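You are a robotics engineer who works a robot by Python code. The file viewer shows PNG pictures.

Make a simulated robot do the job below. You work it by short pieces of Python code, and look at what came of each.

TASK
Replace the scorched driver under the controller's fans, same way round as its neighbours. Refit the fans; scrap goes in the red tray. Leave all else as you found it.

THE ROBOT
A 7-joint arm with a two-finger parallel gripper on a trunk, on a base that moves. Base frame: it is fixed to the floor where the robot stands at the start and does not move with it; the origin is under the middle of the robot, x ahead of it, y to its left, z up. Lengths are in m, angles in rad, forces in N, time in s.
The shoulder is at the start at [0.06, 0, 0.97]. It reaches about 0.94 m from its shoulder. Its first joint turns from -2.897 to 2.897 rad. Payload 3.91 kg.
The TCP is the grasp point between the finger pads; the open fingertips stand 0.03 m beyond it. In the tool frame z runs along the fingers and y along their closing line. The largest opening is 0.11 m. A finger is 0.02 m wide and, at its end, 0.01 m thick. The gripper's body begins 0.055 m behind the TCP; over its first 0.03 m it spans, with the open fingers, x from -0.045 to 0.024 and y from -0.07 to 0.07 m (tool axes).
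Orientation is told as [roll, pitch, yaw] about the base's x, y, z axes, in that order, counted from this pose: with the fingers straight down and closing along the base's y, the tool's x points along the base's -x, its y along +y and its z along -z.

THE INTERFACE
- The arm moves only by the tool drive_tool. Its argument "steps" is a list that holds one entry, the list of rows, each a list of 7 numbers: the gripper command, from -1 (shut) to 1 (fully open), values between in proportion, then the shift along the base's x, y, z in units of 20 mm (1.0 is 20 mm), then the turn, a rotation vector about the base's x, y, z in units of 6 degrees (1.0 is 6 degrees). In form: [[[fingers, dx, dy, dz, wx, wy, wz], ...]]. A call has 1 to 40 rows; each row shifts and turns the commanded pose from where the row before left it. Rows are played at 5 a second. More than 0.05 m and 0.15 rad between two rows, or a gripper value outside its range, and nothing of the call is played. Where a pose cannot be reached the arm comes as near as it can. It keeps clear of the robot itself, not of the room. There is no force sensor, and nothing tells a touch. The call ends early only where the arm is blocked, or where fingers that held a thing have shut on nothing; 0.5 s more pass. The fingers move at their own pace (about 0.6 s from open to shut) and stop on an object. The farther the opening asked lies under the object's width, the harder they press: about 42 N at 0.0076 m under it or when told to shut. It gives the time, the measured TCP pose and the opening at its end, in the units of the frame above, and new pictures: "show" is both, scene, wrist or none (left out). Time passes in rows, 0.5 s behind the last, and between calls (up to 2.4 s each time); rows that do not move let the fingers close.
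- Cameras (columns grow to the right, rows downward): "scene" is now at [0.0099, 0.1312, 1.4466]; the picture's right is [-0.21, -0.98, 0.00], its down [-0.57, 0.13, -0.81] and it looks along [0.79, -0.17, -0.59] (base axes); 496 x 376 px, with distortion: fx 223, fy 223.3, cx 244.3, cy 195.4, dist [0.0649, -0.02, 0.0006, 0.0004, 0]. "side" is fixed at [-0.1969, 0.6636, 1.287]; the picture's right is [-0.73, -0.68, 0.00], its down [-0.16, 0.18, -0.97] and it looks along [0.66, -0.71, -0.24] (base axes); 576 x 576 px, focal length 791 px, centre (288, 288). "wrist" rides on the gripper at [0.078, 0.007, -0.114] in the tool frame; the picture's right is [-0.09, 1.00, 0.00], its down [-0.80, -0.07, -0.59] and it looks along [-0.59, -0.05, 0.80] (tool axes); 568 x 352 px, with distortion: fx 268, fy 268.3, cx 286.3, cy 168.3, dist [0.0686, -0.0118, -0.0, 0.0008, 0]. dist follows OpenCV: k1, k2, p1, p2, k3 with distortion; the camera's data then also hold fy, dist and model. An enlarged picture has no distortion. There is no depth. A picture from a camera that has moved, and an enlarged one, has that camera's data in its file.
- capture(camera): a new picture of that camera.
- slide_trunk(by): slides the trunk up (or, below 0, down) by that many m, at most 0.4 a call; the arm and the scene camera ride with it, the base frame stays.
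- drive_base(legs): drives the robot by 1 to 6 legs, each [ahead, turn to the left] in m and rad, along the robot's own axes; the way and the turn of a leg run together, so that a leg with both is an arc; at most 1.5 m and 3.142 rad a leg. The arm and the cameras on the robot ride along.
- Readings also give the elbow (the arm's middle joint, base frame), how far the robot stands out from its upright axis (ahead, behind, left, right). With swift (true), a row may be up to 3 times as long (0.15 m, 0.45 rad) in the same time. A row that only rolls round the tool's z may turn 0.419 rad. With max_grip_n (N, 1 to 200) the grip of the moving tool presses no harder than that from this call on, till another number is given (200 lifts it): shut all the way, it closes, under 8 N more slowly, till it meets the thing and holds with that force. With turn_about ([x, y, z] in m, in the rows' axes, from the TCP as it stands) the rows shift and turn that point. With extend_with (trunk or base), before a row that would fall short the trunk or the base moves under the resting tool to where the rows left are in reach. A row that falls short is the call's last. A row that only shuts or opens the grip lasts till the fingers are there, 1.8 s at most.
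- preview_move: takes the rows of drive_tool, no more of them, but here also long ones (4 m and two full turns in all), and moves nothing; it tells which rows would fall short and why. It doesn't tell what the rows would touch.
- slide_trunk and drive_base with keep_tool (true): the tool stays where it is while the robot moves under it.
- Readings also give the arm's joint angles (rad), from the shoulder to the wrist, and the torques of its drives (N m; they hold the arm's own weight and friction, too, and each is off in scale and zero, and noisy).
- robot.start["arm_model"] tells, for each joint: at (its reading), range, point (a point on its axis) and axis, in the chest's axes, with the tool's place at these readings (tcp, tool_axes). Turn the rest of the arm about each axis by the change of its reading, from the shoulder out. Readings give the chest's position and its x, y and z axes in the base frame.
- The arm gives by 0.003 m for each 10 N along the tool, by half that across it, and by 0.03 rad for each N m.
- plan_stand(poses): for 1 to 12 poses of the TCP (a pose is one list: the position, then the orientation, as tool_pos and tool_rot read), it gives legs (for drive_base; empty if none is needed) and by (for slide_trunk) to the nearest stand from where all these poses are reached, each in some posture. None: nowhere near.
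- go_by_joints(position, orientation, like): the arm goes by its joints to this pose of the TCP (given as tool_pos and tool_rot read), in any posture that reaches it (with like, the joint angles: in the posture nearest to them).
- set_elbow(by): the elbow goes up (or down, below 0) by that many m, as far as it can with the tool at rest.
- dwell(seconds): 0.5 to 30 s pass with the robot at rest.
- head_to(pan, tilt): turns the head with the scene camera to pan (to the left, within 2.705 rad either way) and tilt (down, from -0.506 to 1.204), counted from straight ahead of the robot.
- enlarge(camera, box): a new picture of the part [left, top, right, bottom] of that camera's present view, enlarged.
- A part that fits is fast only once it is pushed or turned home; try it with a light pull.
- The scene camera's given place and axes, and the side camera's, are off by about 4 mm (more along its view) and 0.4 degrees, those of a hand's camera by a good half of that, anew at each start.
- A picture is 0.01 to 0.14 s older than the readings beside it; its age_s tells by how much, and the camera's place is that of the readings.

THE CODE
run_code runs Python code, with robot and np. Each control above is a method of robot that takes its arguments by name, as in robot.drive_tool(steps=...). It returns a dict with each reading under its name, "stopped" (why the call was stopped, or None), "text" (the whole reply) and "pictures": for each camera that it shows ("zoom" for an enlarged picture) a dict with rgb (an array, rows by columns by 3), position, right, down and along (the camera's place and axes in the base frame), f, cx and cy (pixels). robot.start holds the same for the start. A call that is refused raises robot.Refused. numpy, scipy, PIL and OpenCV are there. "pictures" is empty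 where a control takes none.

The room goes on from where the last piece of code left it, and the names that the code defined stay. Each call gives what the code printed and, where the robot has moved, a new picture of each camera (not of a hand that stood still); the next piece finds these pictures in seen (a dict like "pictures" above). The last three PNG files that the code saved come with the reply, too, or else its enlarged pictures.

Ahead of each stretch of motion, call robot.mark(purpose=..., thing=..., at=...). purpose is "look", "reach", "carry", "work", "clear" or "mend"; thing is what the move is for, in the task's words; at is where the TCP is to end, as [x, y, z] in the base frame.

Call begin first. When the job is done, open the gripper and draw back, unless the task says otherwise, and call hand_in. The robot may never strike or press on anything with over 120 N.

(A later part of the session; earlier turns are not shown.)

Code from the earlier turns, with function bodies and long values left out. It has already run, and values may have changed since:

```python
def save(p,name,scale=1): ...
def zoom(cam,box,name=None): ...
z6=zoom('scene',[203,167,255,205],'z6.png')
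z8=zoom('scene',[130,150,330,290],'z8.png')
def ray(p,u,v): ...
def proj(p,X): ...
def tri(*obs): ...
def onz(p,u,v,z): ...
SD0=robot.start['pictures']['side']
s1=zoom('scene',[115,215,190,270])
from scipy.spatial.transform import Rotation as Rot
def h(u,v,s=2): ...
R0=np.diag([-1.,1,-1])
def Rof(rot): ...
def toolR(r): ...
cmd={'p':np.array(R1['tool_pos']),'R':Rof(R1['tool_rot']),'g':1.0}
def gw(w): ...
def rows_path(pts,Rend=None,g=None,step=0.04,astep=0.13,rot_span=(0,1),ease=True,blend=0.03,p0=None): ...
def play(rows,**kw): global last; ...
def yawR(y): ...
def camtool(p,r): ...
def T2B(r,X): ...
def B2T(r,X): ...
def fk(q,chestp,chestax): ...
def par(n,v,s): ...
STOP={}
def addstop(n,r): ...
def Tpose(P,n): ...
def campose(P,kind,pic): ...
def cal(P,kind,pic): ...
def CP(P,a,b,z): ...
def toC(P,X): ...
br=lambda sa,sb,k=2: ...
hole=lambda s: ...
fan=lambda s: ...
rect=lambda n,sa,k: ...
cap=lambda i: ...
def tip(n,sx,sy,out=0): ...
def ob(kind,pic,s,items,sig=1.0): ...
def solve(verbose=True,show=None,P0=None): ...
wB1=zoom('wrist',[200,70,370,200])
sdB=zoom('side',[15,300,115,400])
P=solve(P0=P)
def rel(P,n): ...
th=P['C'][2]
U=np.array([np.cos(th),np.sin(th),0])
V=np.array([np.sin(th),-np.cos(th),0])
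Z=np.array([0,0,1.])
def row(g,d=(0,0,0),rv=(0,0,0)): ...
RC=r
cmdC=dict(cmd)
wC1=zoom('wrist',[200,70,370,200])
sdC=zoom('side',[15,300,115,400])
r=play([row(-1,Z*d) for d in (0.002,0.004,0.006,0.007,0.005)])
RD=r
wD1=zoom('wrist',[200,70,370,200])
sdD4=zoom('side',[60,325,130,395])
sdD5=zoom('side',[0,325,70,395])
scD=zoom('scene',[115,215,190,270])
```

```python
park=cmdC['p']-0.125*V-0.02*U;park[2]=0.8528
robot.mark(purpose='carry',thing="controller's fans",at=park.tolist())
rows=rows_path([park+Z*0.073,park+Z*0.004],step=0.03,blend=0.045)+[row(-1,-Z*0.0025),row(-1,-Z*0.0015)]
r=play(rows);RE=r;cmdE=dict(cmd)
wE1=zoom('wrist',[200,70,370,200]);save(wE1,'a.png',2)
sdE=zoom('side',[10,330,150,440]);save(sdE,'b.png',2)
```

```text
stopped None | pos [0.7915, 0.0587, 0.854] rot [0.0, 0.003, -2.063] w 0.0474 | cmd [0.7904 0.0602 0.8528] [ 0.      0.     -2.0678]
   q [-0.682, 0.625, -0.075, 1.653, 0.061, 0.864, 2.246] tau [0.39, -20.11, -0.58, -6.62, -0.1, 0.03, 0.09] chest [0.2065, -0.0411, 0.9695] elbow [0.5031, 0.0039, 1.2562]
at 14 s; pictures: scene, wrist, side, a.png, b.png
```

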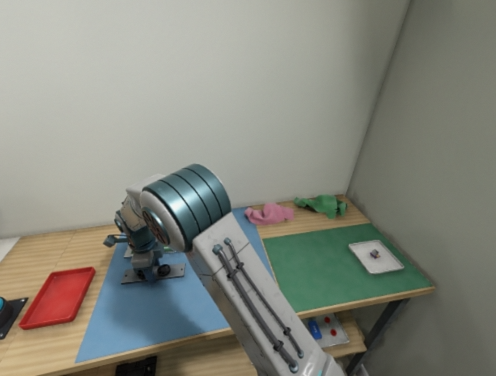

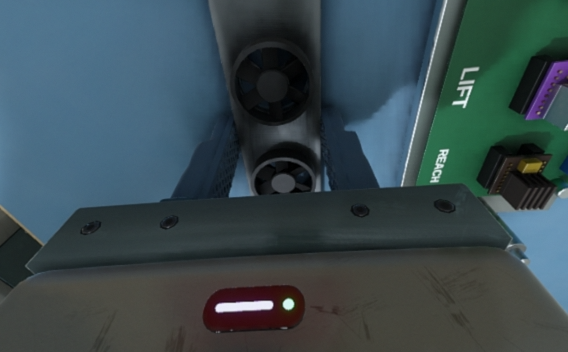

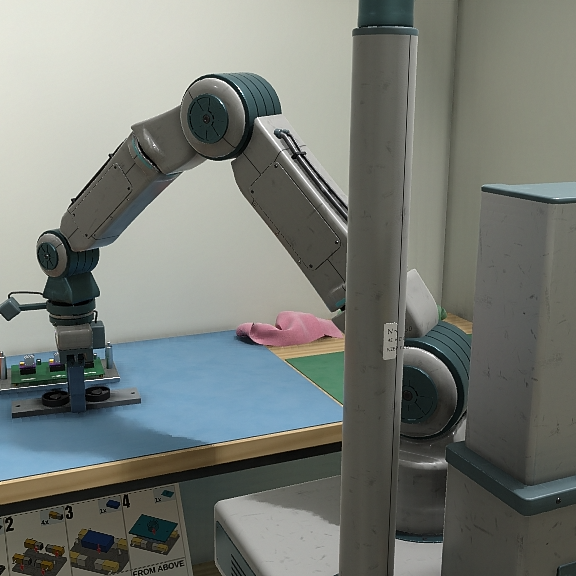

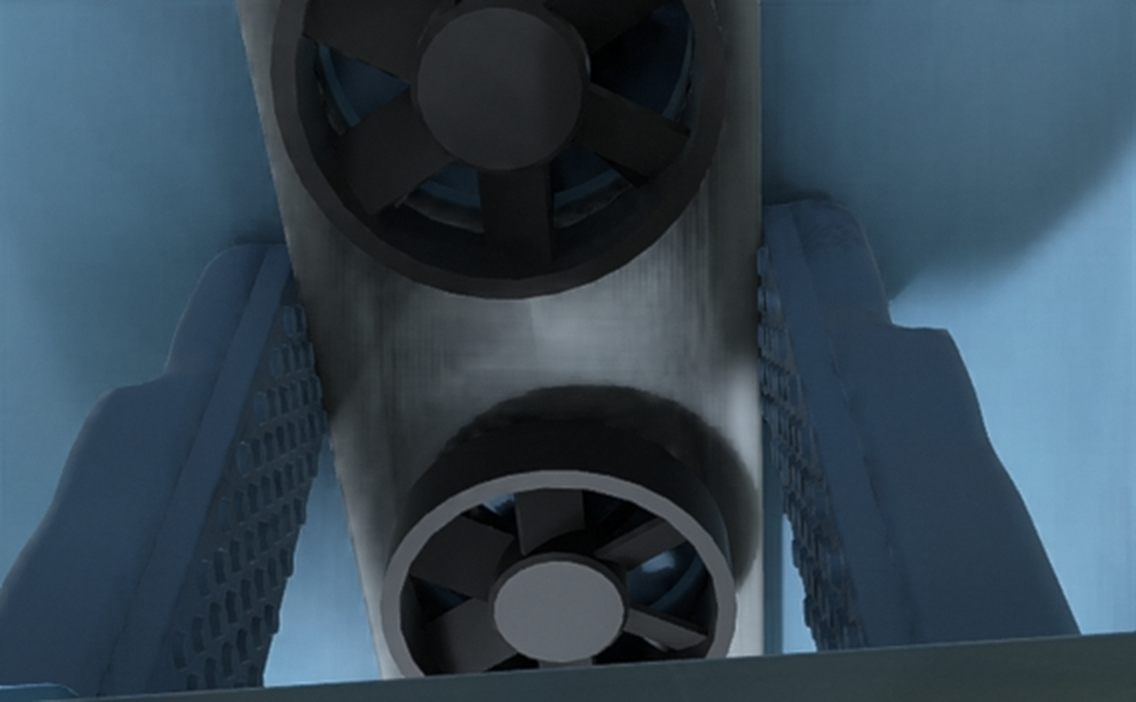

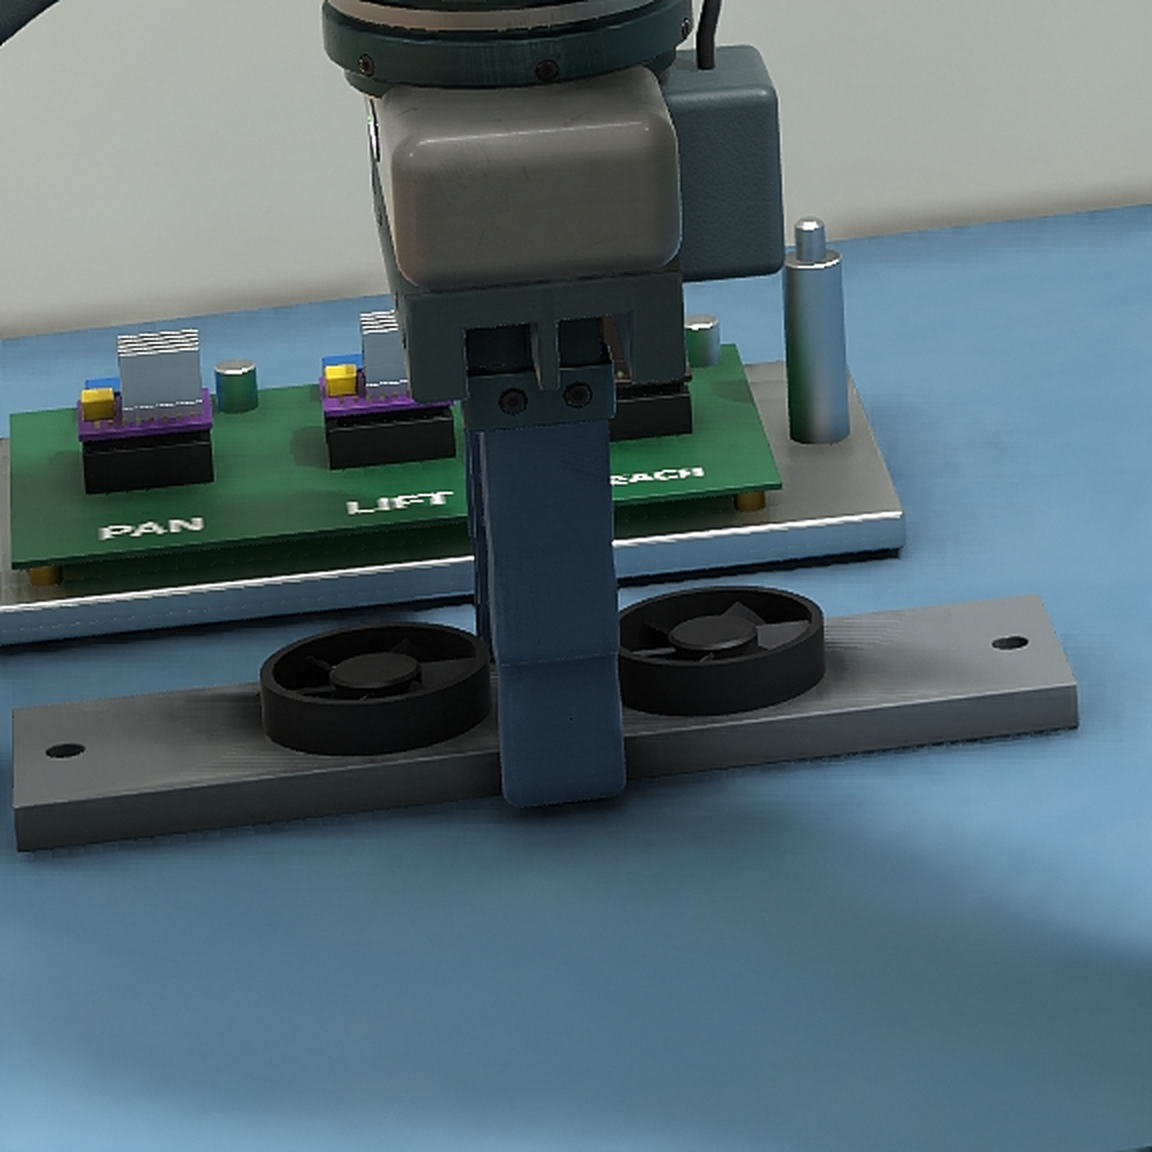

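```python
addstop('E',RE);print(STOP['E'][0])
def bright(p,name,s=2,gam=0.6):
    q={'rgb':(255*(np.asarray(p['rgb'])/255.)**gam)};save(q,name,s)
wE2=zoom('wrist',[465,135,568,220]);bright(wE2,'a.png')
wE3=zoom('wrist',[470,45,568,135]);bright(wE3,'b.png')
bright(scD,'c.png')
```

```text
[0.7914 0.0591 0.8532]
at 14 s; pictures: a.png, b.png, c.png
```

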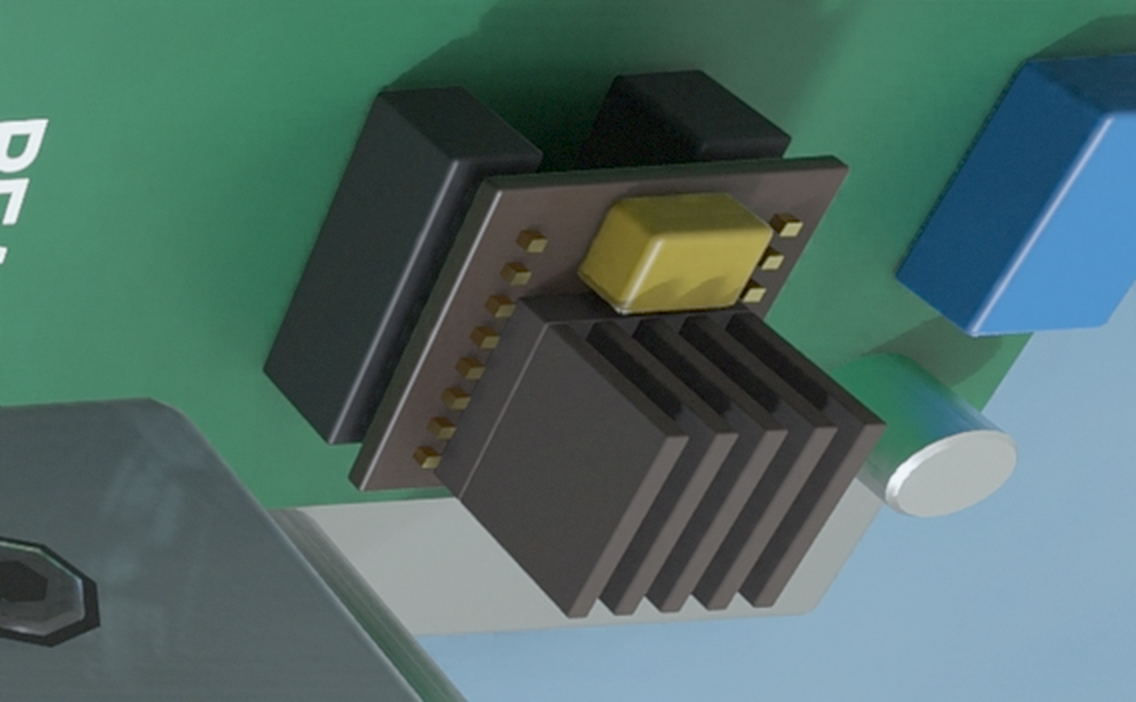

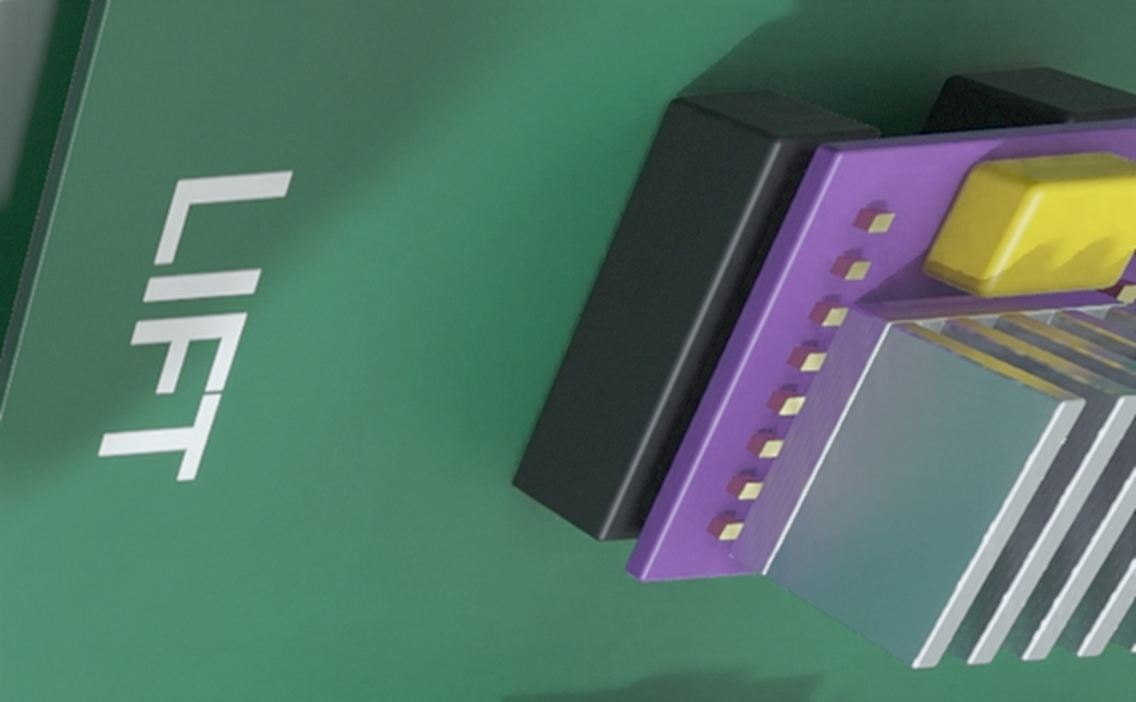

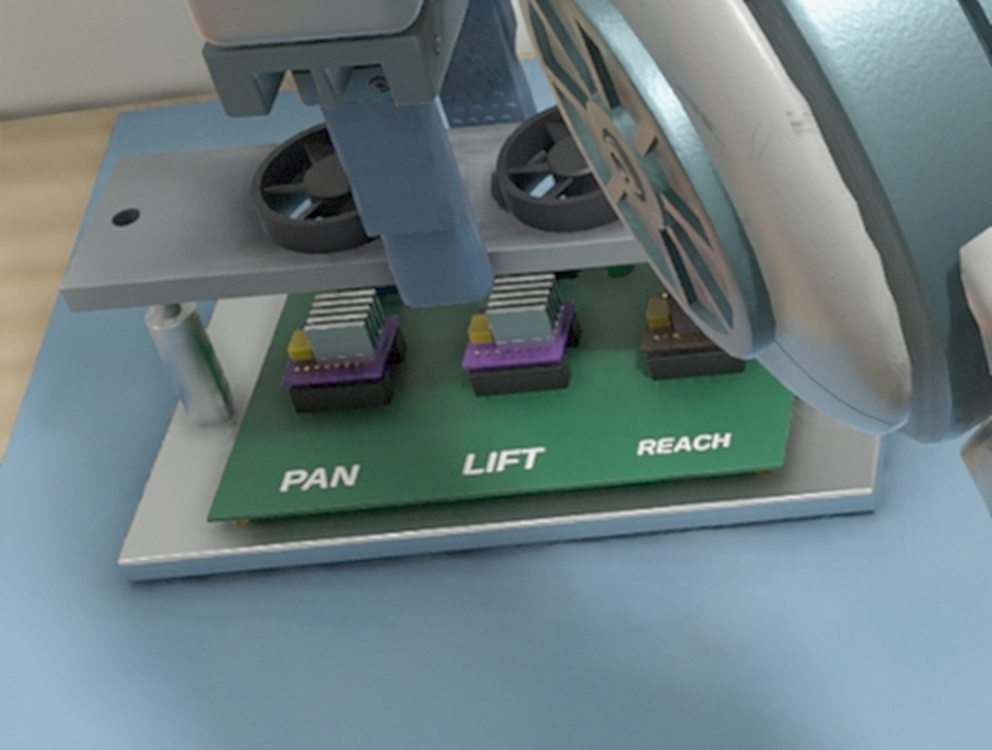

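```python
par('seat',[0.0,0.0,0.85,0.046],.01);par('dpcb',[0.0125,0.011],.01);par('hs',[-0.0105,0.0045,0.0065,0.013],.01);par('sock',[0.012,0.011,0.005,0.846],.01)
def DL(P,what,sa,sb):
    if what=='pcb': return np.array([sa*P['dpcb'][0],sb*P['dpcb'][1],0])
    if what=='hs': return np.array([P['hs'][0 if sa<0 else 1],sb*P['hs'][2],P['hs'][3]])
    if what=='stub': return np.array([sa*P['pin'][0],sb*P['pin'][1],P['pin'][2]])
    if what=='pin': return np.array([sa*P['pin'][0],sb*P['pin'][1],P['pin'][3]])
par('pin',[0.00254,0.008,0.001,-0.01],[.0003,.003,.002,.004])
def seat(i,what,sa,sb):
    def f(P):
        l=DL(P,what,sa,sb);s=P['seat'];return CP(P,s[0]+i*s[3]+l[0],s[1]+l[1],s[2]+l[2])
    return f
def sock(i,sa,sb,k,top):
    return lambda P:CP(P,P['seat'][0]+i*P['seat'][3]+sa*P['sock'][0],P['seat'][1]+sb*P['sock'][k],P['sock'][3] if top else P['pcb'][3])
ob('wE',wE2,2,[(seat(-1,'pcb',1,-1),498,190),(seat(-1,'pcb',1,1),849,166),(seat(-1,'pcb',-1,-1),360,491),(seat(-1,'hs',1,-1),668,436),(seat(-1,'hs',1,1),886,423),(seat(-1,'hs',-1,-1),567,617),(seat(-1,'hs',-1,1),771,606),
 (seat(-1,'stub',3.5,-1),537,244),(seat(-1,'stub',-3.5,-1),431,462),(seat(-1,'stub',3.5,1),791,229),
 (sock(-1,1,-1,1,0),379,91),(sock(-1,-1,-1,1,0),263,372),(sock(-1,1,-1,1,1),455,160),(sock(-1,-1,-1,1,1),331,445),(sock(-1,1,-1,2,1),545,154),(sock(-1,1,1,1,1),793,138),(sock(-1,1,1,1,0),699,69),(sock(-1,1,1,2,0),616,75),(cap(-1),952,473)],1.5)
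ob('wE',wE3,2,[(seat(0,'pcb',1,-1),835,152),(seat(0,'pcb',-1,-1),639,582),(seat(0,'hs',1,-1),1063,401),(seat(0,'hs',-1,-1),913,668),(seat(0,'stub',3.5,-1),881,222),(seat(0,'stub',-3.5,-1),731,531),(sock(0,1,-1,1,0),671,98),(sock(0,-1,-1,1,0),511,484),(sock(0,-1,-1,1,1),601,541)],1.5)
ob('side',sdD4,2,[(seat(-1,'hs',1,1),371,419),(seat(-1,'hs',-1,1),523,404),(seat(-1,'pcb',-1,-1),562,586),(seat(-1,'pcb',1,-1),302,610),(seat(-1,'stub',3.5,-1),339,586),(seat(-1,'stub',-3.5,-1),522,569),(sock(-1,1,-1,1,0),317,725),(sock(-1,-1,-1,1,0),562,700)])
ob('side',sdD5,2,[(seat(1,'hs',1,1),399,508),(seat(1,'hs',-1,1),558,494),(seat(1,'hs',1,-1),402,546),(seat(1,'hs',-1,-1),563,531),(seat(0,'hs',1,1),884,464),(seat(0,'hs',-1,1),1039,449),(seat(0,'hs',1,-1),889,501),(seat(0,'hs',-1,-1),1046,486),(seat(0,'pcb',1,-1),812,656),(seat(0,'pcb',-1,-1),1075,631),(seat(1,'pcb',1,-1),321,704),(seat(1,'pcb',-1,-1),590,679),(sock(0,1,-1,1,0),826,775),(sock(0,-1,-1,1,0),1076,749),(sock(1,1,-1,1,0),336,824),(sock(1,-1,-1,1,0),593,798)])
P=solve(P0=P)
```

```text
side [ 0.0011 -0.0004 -0.0019 -0.0038  0.0006 -0.0075] +- [0.0023 0.0016 0.0015 0.0014 0.0019 0.0008]
scene [-0.0003  0.0003 -0.0037  0.0037 -0.0028  0.0049] +- [0.0021 0.0015 0.0016 0.002  0.0026 0.0016]
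wrist [ 0.0039  0.0018  0.0018  0.0002  0.0021 -0.0015] +- [0.0004 0.0003 0.0006 0.0017 0.0022 0.0018]
sc0 [-0.0002  0.      0.      0.0001 -0.0001  0.0003] +- [0.0008 0.0008 0.0009 0.0008 0.0008 0.001 ]
C [0.9108 0.0182 1.077 ] +- [0.0004 0.0004 0.0018]
br [0.0928 0.0238 0.8784 0.8702] +- [0.0001 0.0002 0.0005 0.0005]
hole [0.084] +- [0.0001]
fan [0.03   0.8874] +- [0.0001 0.0005]
pcb [ 0.0718 -0.044   0.0436  0.8383] +- [0.0001 0.0002 0.0003 0.0005]
pl [ 0.095 -0.05   0.05   0.83 ] +- [0.02 0.02 0.02 0.02]
cap [-0.018   0.0339  0.8469  0.0459] +- [0.0001 0.0002 0.0005 0.0001]
fing [0.0096 0.0009] +- [0.0001 0.0002]
T0 [ 0.0001 -0.      0.0001  0.      0.     -0.    ] +- [0.0005 0.0005 0.0005 0.001  0.001  0.001 ]
TA [-0.0001  0.0002 -0.0003 -0.      0.0001  0.0002] +- [0.0003 0.0004 0.0004 0.0009 0.001  0.0009]
TB [ 0.0001 -0.0004  0.0003 -0.0001 -0.0003  0.0001] +- [0.0003 0.0004 0.0004 0.001  0.001  0.0009]
TC [-0. -0.  0. -0. -0.  0.] +- [0.0005 0.0005 0.0005 0.001  0.001  0.001 ]
TD [-0.  0.  0.  0. -0.  0.] +- [0.0005 0.0005 0.0005 0.001  0.001  0.001 ]
TE [ 0.      0.0002 -0.0001  0.0002  0.0001 -0.0002] +- [0.0003 0.0004 0.0004 0.001  0.001  0.0009]
seat [0.     0.0003 0.8507 0.0459] +- [0.0001 0.0003 0.0005 0.0001]
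dpcb [0.0125 0.0104] +- [0.0001 0.0001]
hs [-0.0109  0.004   0.0061  0.0139] +- [0.0001 0.0001 0.0001 0.0001]
sock [0.0119 0.0102 0.0049 0.8466] +- [0.0001 0.0001 0.0001 0.0005]
pin [ 0.0025  0.0075  0.0012 -0.01  ] +- [0.     0.0001 0.0001 0.004 ]
[('side', 0.5), ('side', 0.74), ('sc0', 0.74), ('scene', 0.36), ('wA', 0.27), ('wA', 0.21), ('wA', 0.32), ('side', 0.55), ('side', 0.34), ('side', 0.16), ('sc0', 0.32), ('wB', 0.43), ('wB', 0.31), ('side', 0.54), ('wE', 0.34), ('wE', 0.38), ('side', 0.56), ('side', 0.4)]
at 14 s; pictures: none, as the robot has not moved
```

```python
robot.mark(purpose='clear',thing="controller's fans",at=(cmd['p']+Z*0.03).tolist())
r=play([row(-1,-Z*0.0008),row(gw(0.064)),row(gw(0.064),Z*0.008),row(gw(0.064),Z*0.02)])
gp=CP(P,-0.0459-0.0025,0.0003,0.8835)-0.0009*V+0.0003*U
robot.mark(purpose='reach',thing="scorched driver",at=gp.tolist())
a=cmd['p'].copy();a[2]=0.925;b=gp.copy();b[2]=0.925
r=play(rows_path([a,b,gp],g=gw(0.028),step=0.025,blend=0.03));RF=r;addstop('F',RF)
wF1=zoom('wrist',[225,80,335,170]);bright(wF1,'a.png')
sdF4=zoom('side',[60,325,130,395]);save(sdF4,'b.png',2)
sdF=zoom('side',[10,330,150,440]);save(sdF,'c.png',2)
```

```text
stopped None | pos [0.7903, 0.06, 0.8803] rot [0.0, 0.005, -2.063] w 0.0639 | cmd [0.7904 0.0602 0.88  ] [ 0.      0.     -2.0678]
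   q [-0.688, 0.586, -0.082, 1.632, 0.059, 0.925, 2.248] tau [0.04, -18.85, -0.66, -6.77, -0.16, 0.09, 0.12] chest [0.2063, -0.0412, 0.9695] elbow [0.4949, 0.0007, 1.2648]
stopped None | pos [0.8874, -0.0248, 0.8826] rot [-0.001, 0.003, -2.065] w 0.0292 | cmd [ 0.8874 -0.0238  0.8835] [ 0.      0.     -2.0678]
   q [-0.52, 0.796, -0.105, 1.237, 0.086, 1.114, 2.077] tau [0.22, -23.69, -0.76, -6.73, -0.11, -0.06, 0.11] chest [0.2064, -0.0412, 0.9695] elbow [0.5593, -0.0338, 1.2095]
at 17 s; pictures: scene, wrist, side, a.png, b.png, c.png
```

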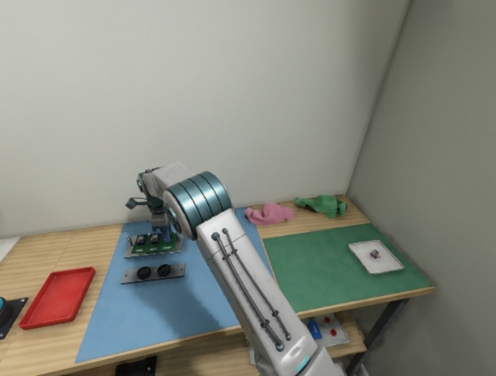

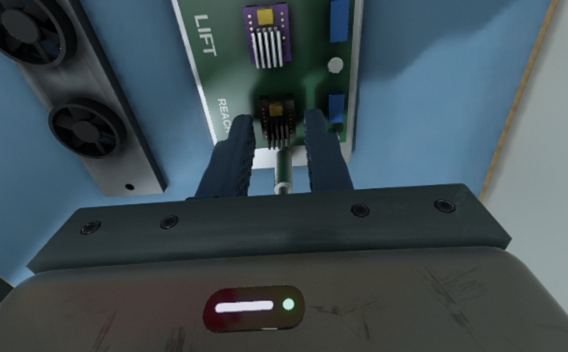

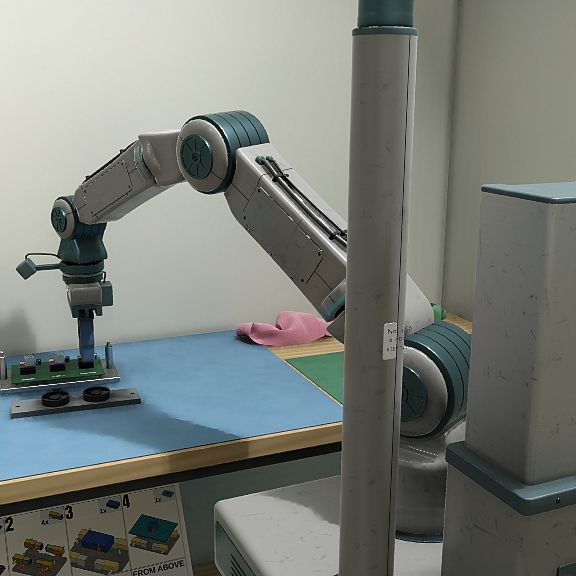

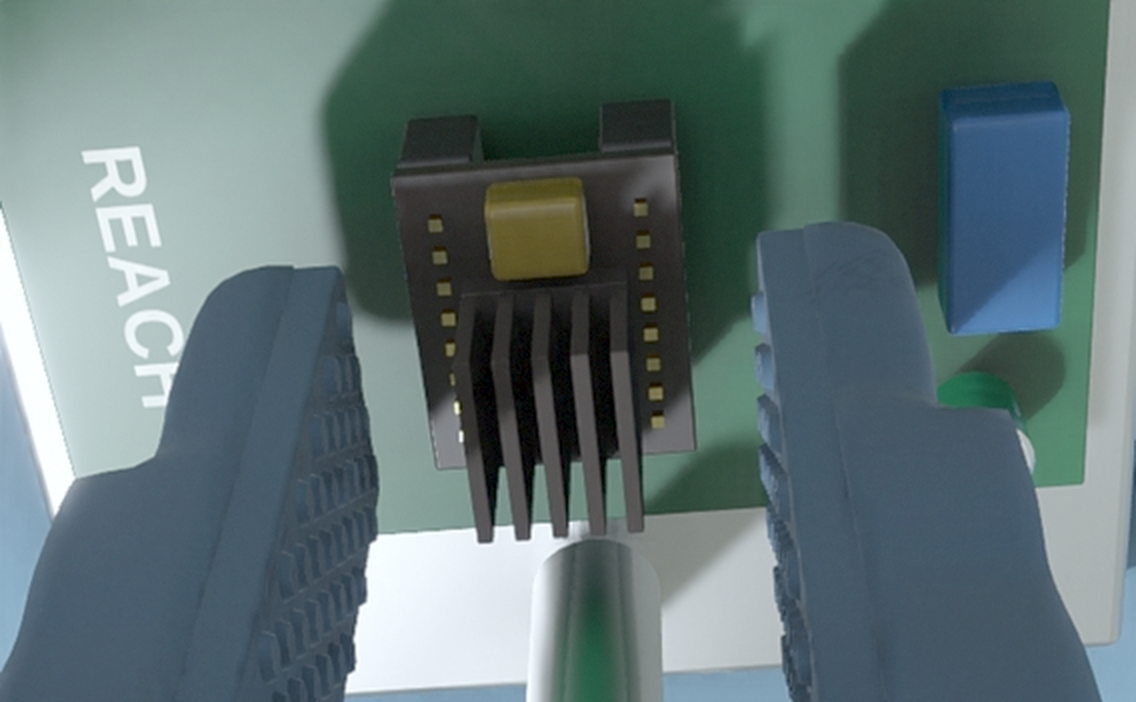

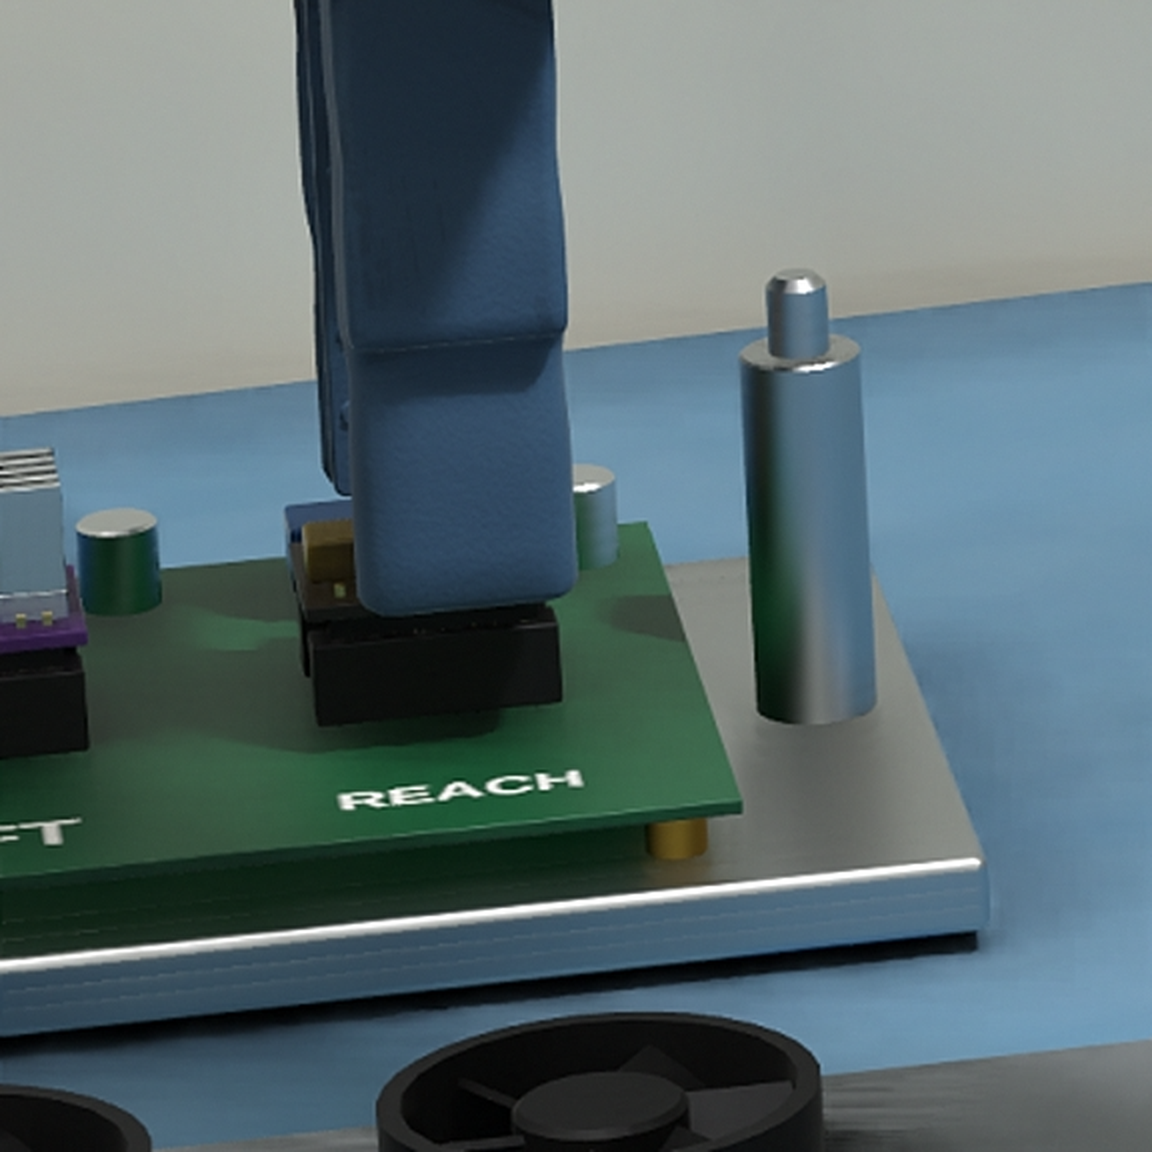

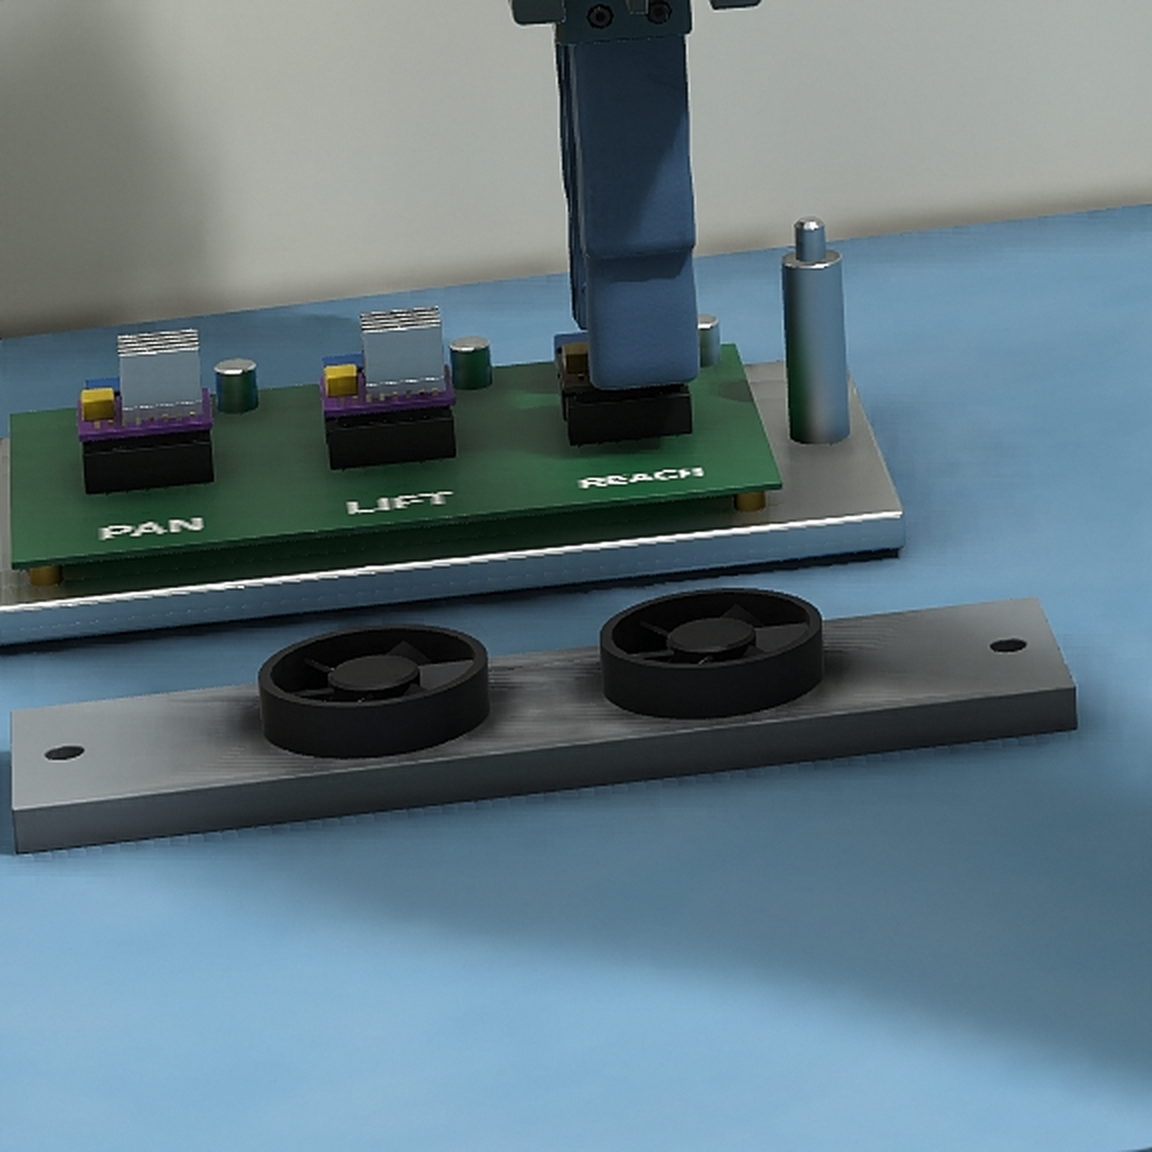

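```python
wF2=zoom('wrist',[225,0,350,85]);bright(wF2,'a.png')
ob('wF',wF1,2,[(seat(-1,'pcb',1,-1),393,180),(seat(-1,'pcb',1,1),679,156),(seat(-1,'pcb',-1,-1),437,470),(seat(-1,'pcb',-1,1),697,450),(seat(-1,'hs',-1,-1),478,543),(seat(-1,'hs',-1,1),644,531),(seat(-1,'hs',1,1),628,351),
 (seat(-1,'stub',3.5,-1),435,226),(seat(-1,'stub',3.5,1),641,209),(seat(-1,'stub',-3.5,1),658,422),(sock(-1,1,-1,1,0),406,120),(sock(-1,1,1,1,0),673,99),(rect('pcb',-1,2),1084,484)],1.5)
ob('wF',wF1,2,[(tip('F',1,-1),339,266),(tip('F',1,1),760,232)],2)
ob('side',sdF4,2,[(tip('F',0,-1,0.006),468,608)],3)
P=solve(P0=P,show=['wrist','TF','seat','C']);rel(P,'F')
```

```text
wrist [ 0.0038  0.0018  0.0018  0.0001  0.0023 -0.0014] +- [0.0004 0.0003 0.0005 0.0016 0.002  0.0017]
C [0.9106 0.0182 1.0767] +- [0.0003 0.0003 0.0018]
seat [-0.      0.0002  0.8507  0.0459] +- [0.0001 0.0002 0.0004 0.0001]
TF [ 0.0004 -0.      0.0003 -0.     -0.     -0.    ] +- [0.0003 0.0003 0.0004 0.001  0.001  0.001 ]
[('side', 0.49), ('side', 0.83), ('sc0', 0.75), ('scene', 0.36), ('wA', 0.27), ('wA', 0.21), ('wA', 0.35), ('side', 0.57), ('side', 0.3), ('side', 0.15), ('sc0', 0.33), ('wB', 0.39), ('wB', 0.3), ('side', 0.51), ('wE', 0.3), ('wE', 0.35), ('side', 0.62), ('side', 0.43), ('wF', 0.54), ('wF', 0.15), ('side', 0.43)]
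F tcp in C [-0.0489  0.0007  0.8828] tip in C [-0.0488  0.0007  0.8528] rpy [-0.0017  0.002  -2.0664] yaw err -0.0014585499404295987
at 17 s; pictures: a.png
```

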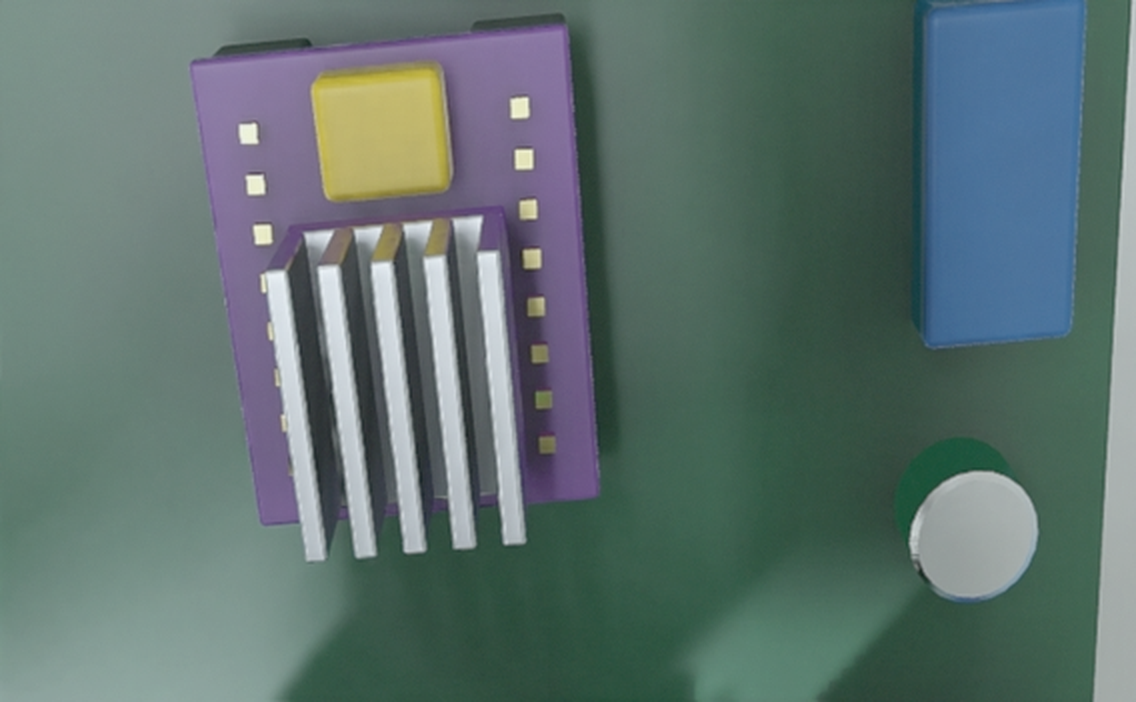

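```python
ob('wF',wF2,2,[(seat(0,'pcb',1,-1),191,63),(seat(0,'pcb',1,1),569,26),(seat(0,'pcb',-1,-1),261,526),(seat(0,'pcb',-1,1),600,498),(seat(0,'hs',1,-1),265,272),(seat(0,'hs',1,1),499,251),(seat(0,'hs',-1,-1),306,561),(seat(0,'hs',-1,1),526,543),(seat(0,'stub',3.5,-1),248,133),(seat(0,'stub',3.5,1),519.5,108),(seat(0,'stub',-3.5,1),547,445),(cap(0),973,536)],1.5)
r=play([row(gw(0.019),-0.0005*V+0.0003*Z+0.0003*U),row(-1)],max_grip_n=40);RG=r;cmdG=dict(cmd);addstop('G',RG)
wG1=zoom('wrist',[225,80,335,170]);bright(wG1,'a.png')
wG2=zoom('wrist',[225,0,350,85]);bright(wG2,'b.png')
sdG4=zoom('side',[60,325,130,395]);save(sdG4,'c.png',2)
```

```text
stopped None | pos [0.887, -0.0243, 0.8829] rot [-0.002, 0.001, -2.067] w 0.0108 | cmd [ 0.8871 -0.0233  0.8838] [ 0.      0.     -2.0678]
   q [-0.522, 0.794, -0.105, 1.239, 0.086, 1.114, 2.077] tau [0.14, -22.94, -0.51, -7.11, -0.05, -0.02, 0.09] chest [0.2063, -0.0412, 0.9695] elbow [0.558, -0.0312, 1.2094]
at 18 s; pictures: scene, wrist, side, a.png, b.png, c.png
```

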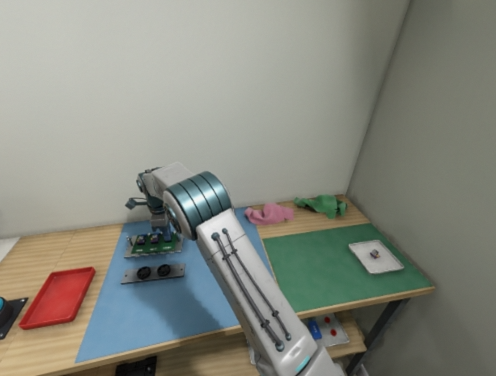

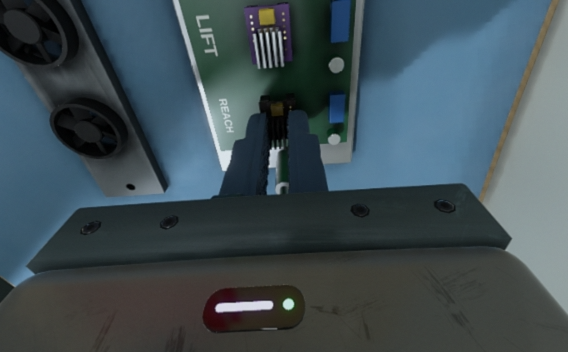

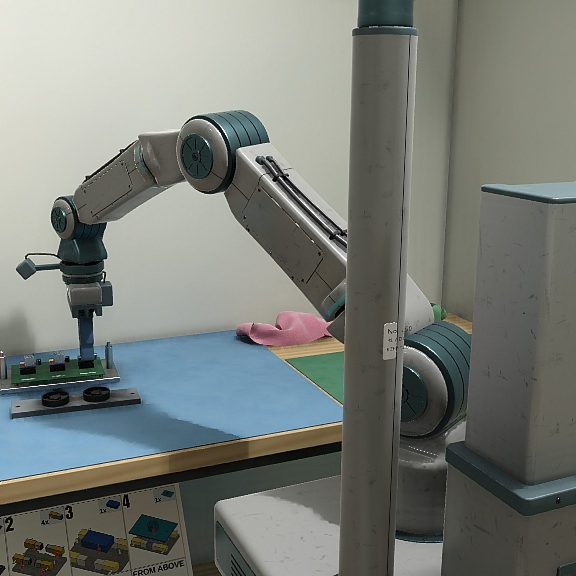

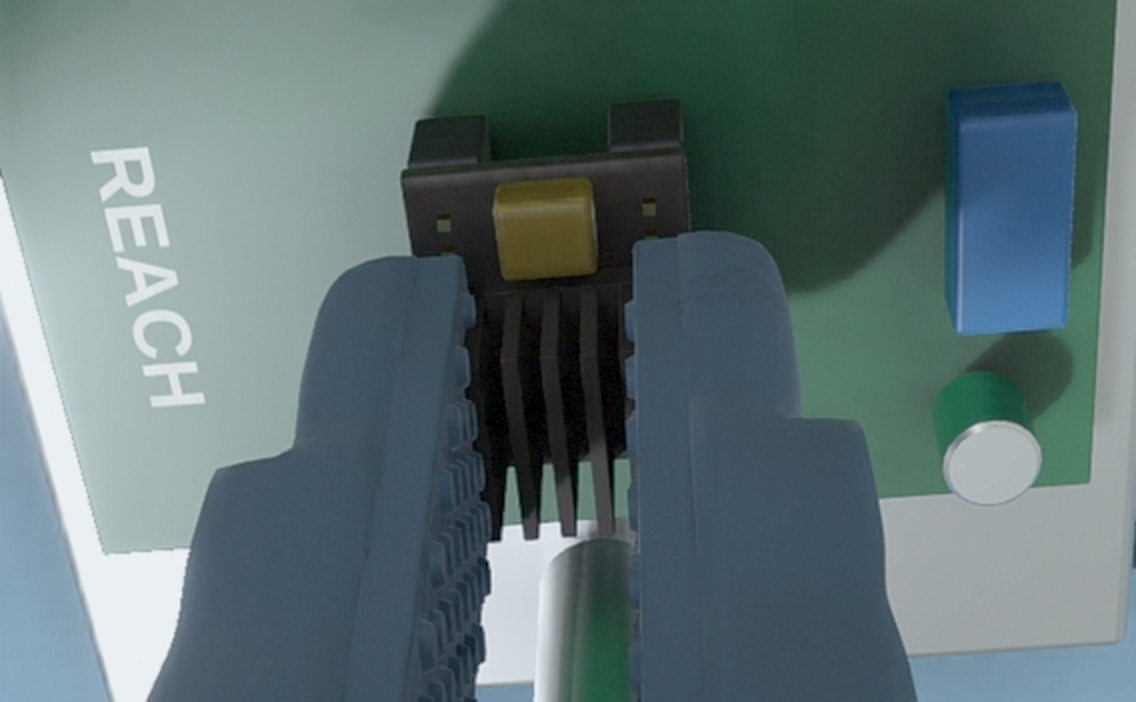

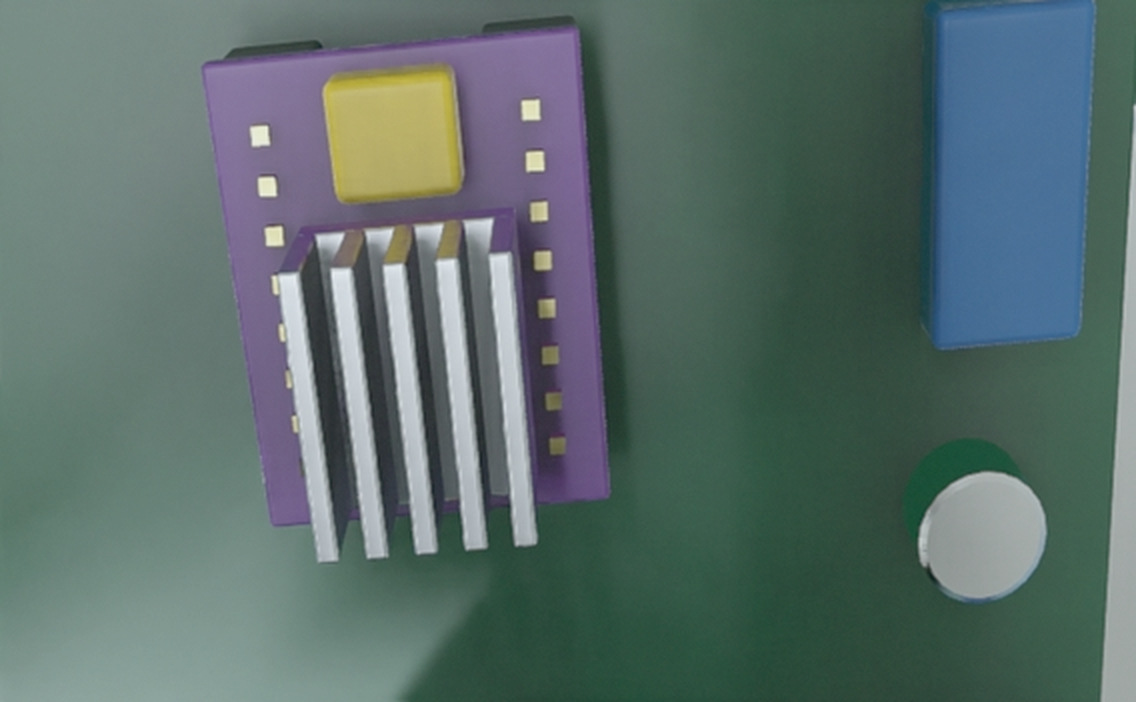

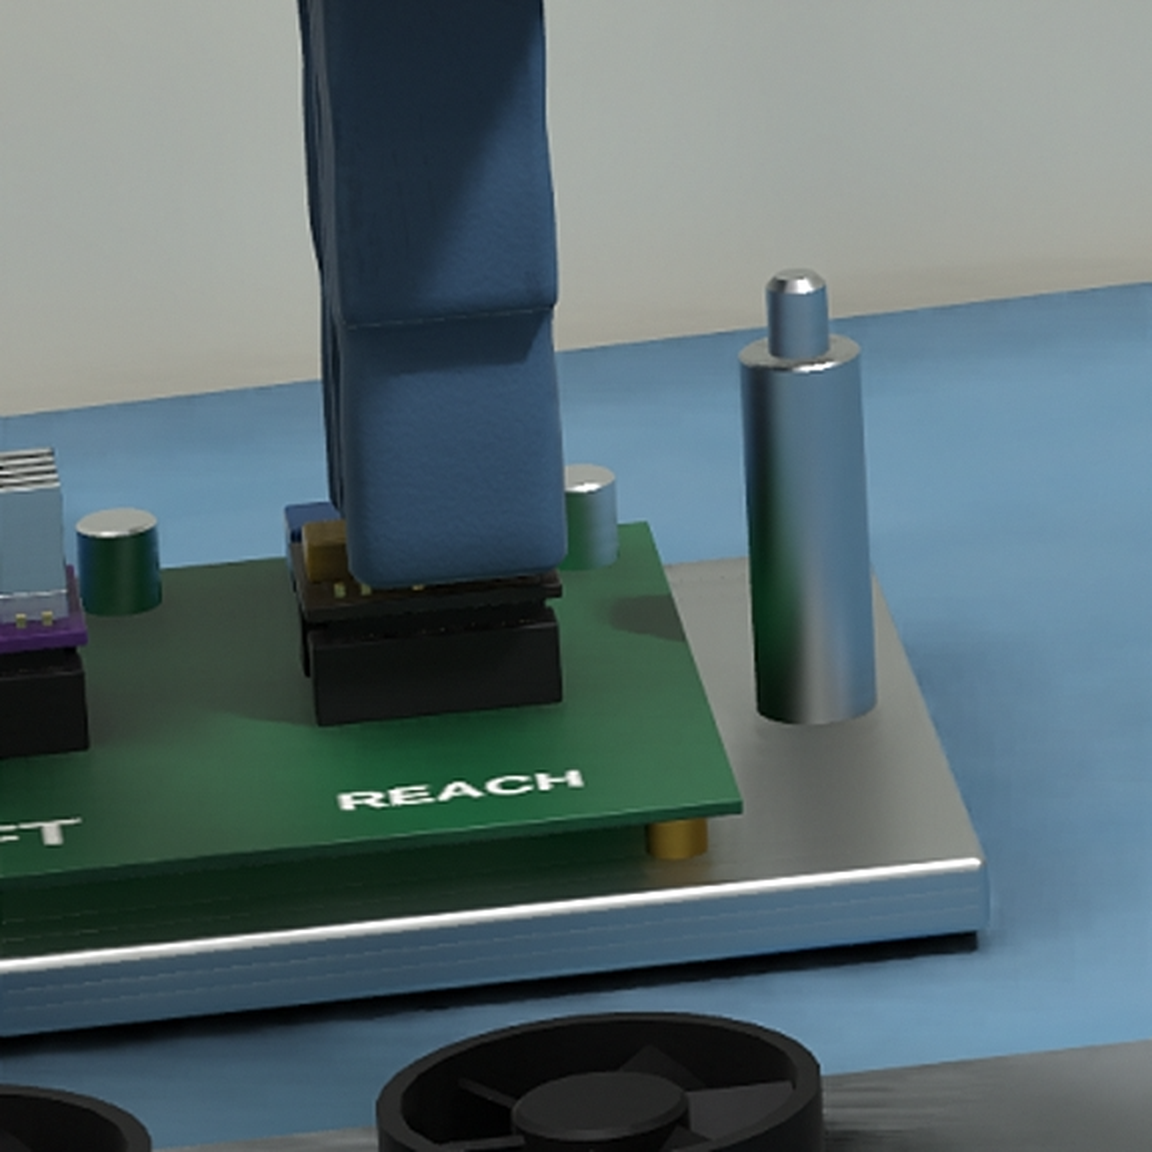

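```python
robot.mark(purpose='work',thing="scorched driver",at=(cmd['p']+Z*0.018).tolist())
r=play([row(-1,Z*d) for d in (0.002,0.002,0.003,0.003,0.004,0.004)]);RH=r;addstop('H',RH)
wH1=zoom('wrist',[225,80,335,170]);bright(wH1,'a.png')
wH2=zoom('wrist',[225,0,350,85])
sdH4=zoom('side',[60,325,130,395]);bright(sdH4,'c.png',2)
```

```text
stopped None | pos [0.8875, -0.0243, 0.9019] rot [0.0, 0.001, -2.064] w 0.0108 | cmd [ 0.8871 -0.0233  0.9018] [ 0.      0.     -2.0678]
   q [-0.522, 0.775, -0.106, 1.218, 0.084, 1.152, 2.079] tau [0.72, -22.34, -0.65, -7.39, -0.06, 0.09, 0.05] chest [0.2064, -0.0412, 0.9695] elbow [0.551, -0.0327, 1.2143]
at 20 s; pictures: scene, wrist, side, a.png, c.png
```

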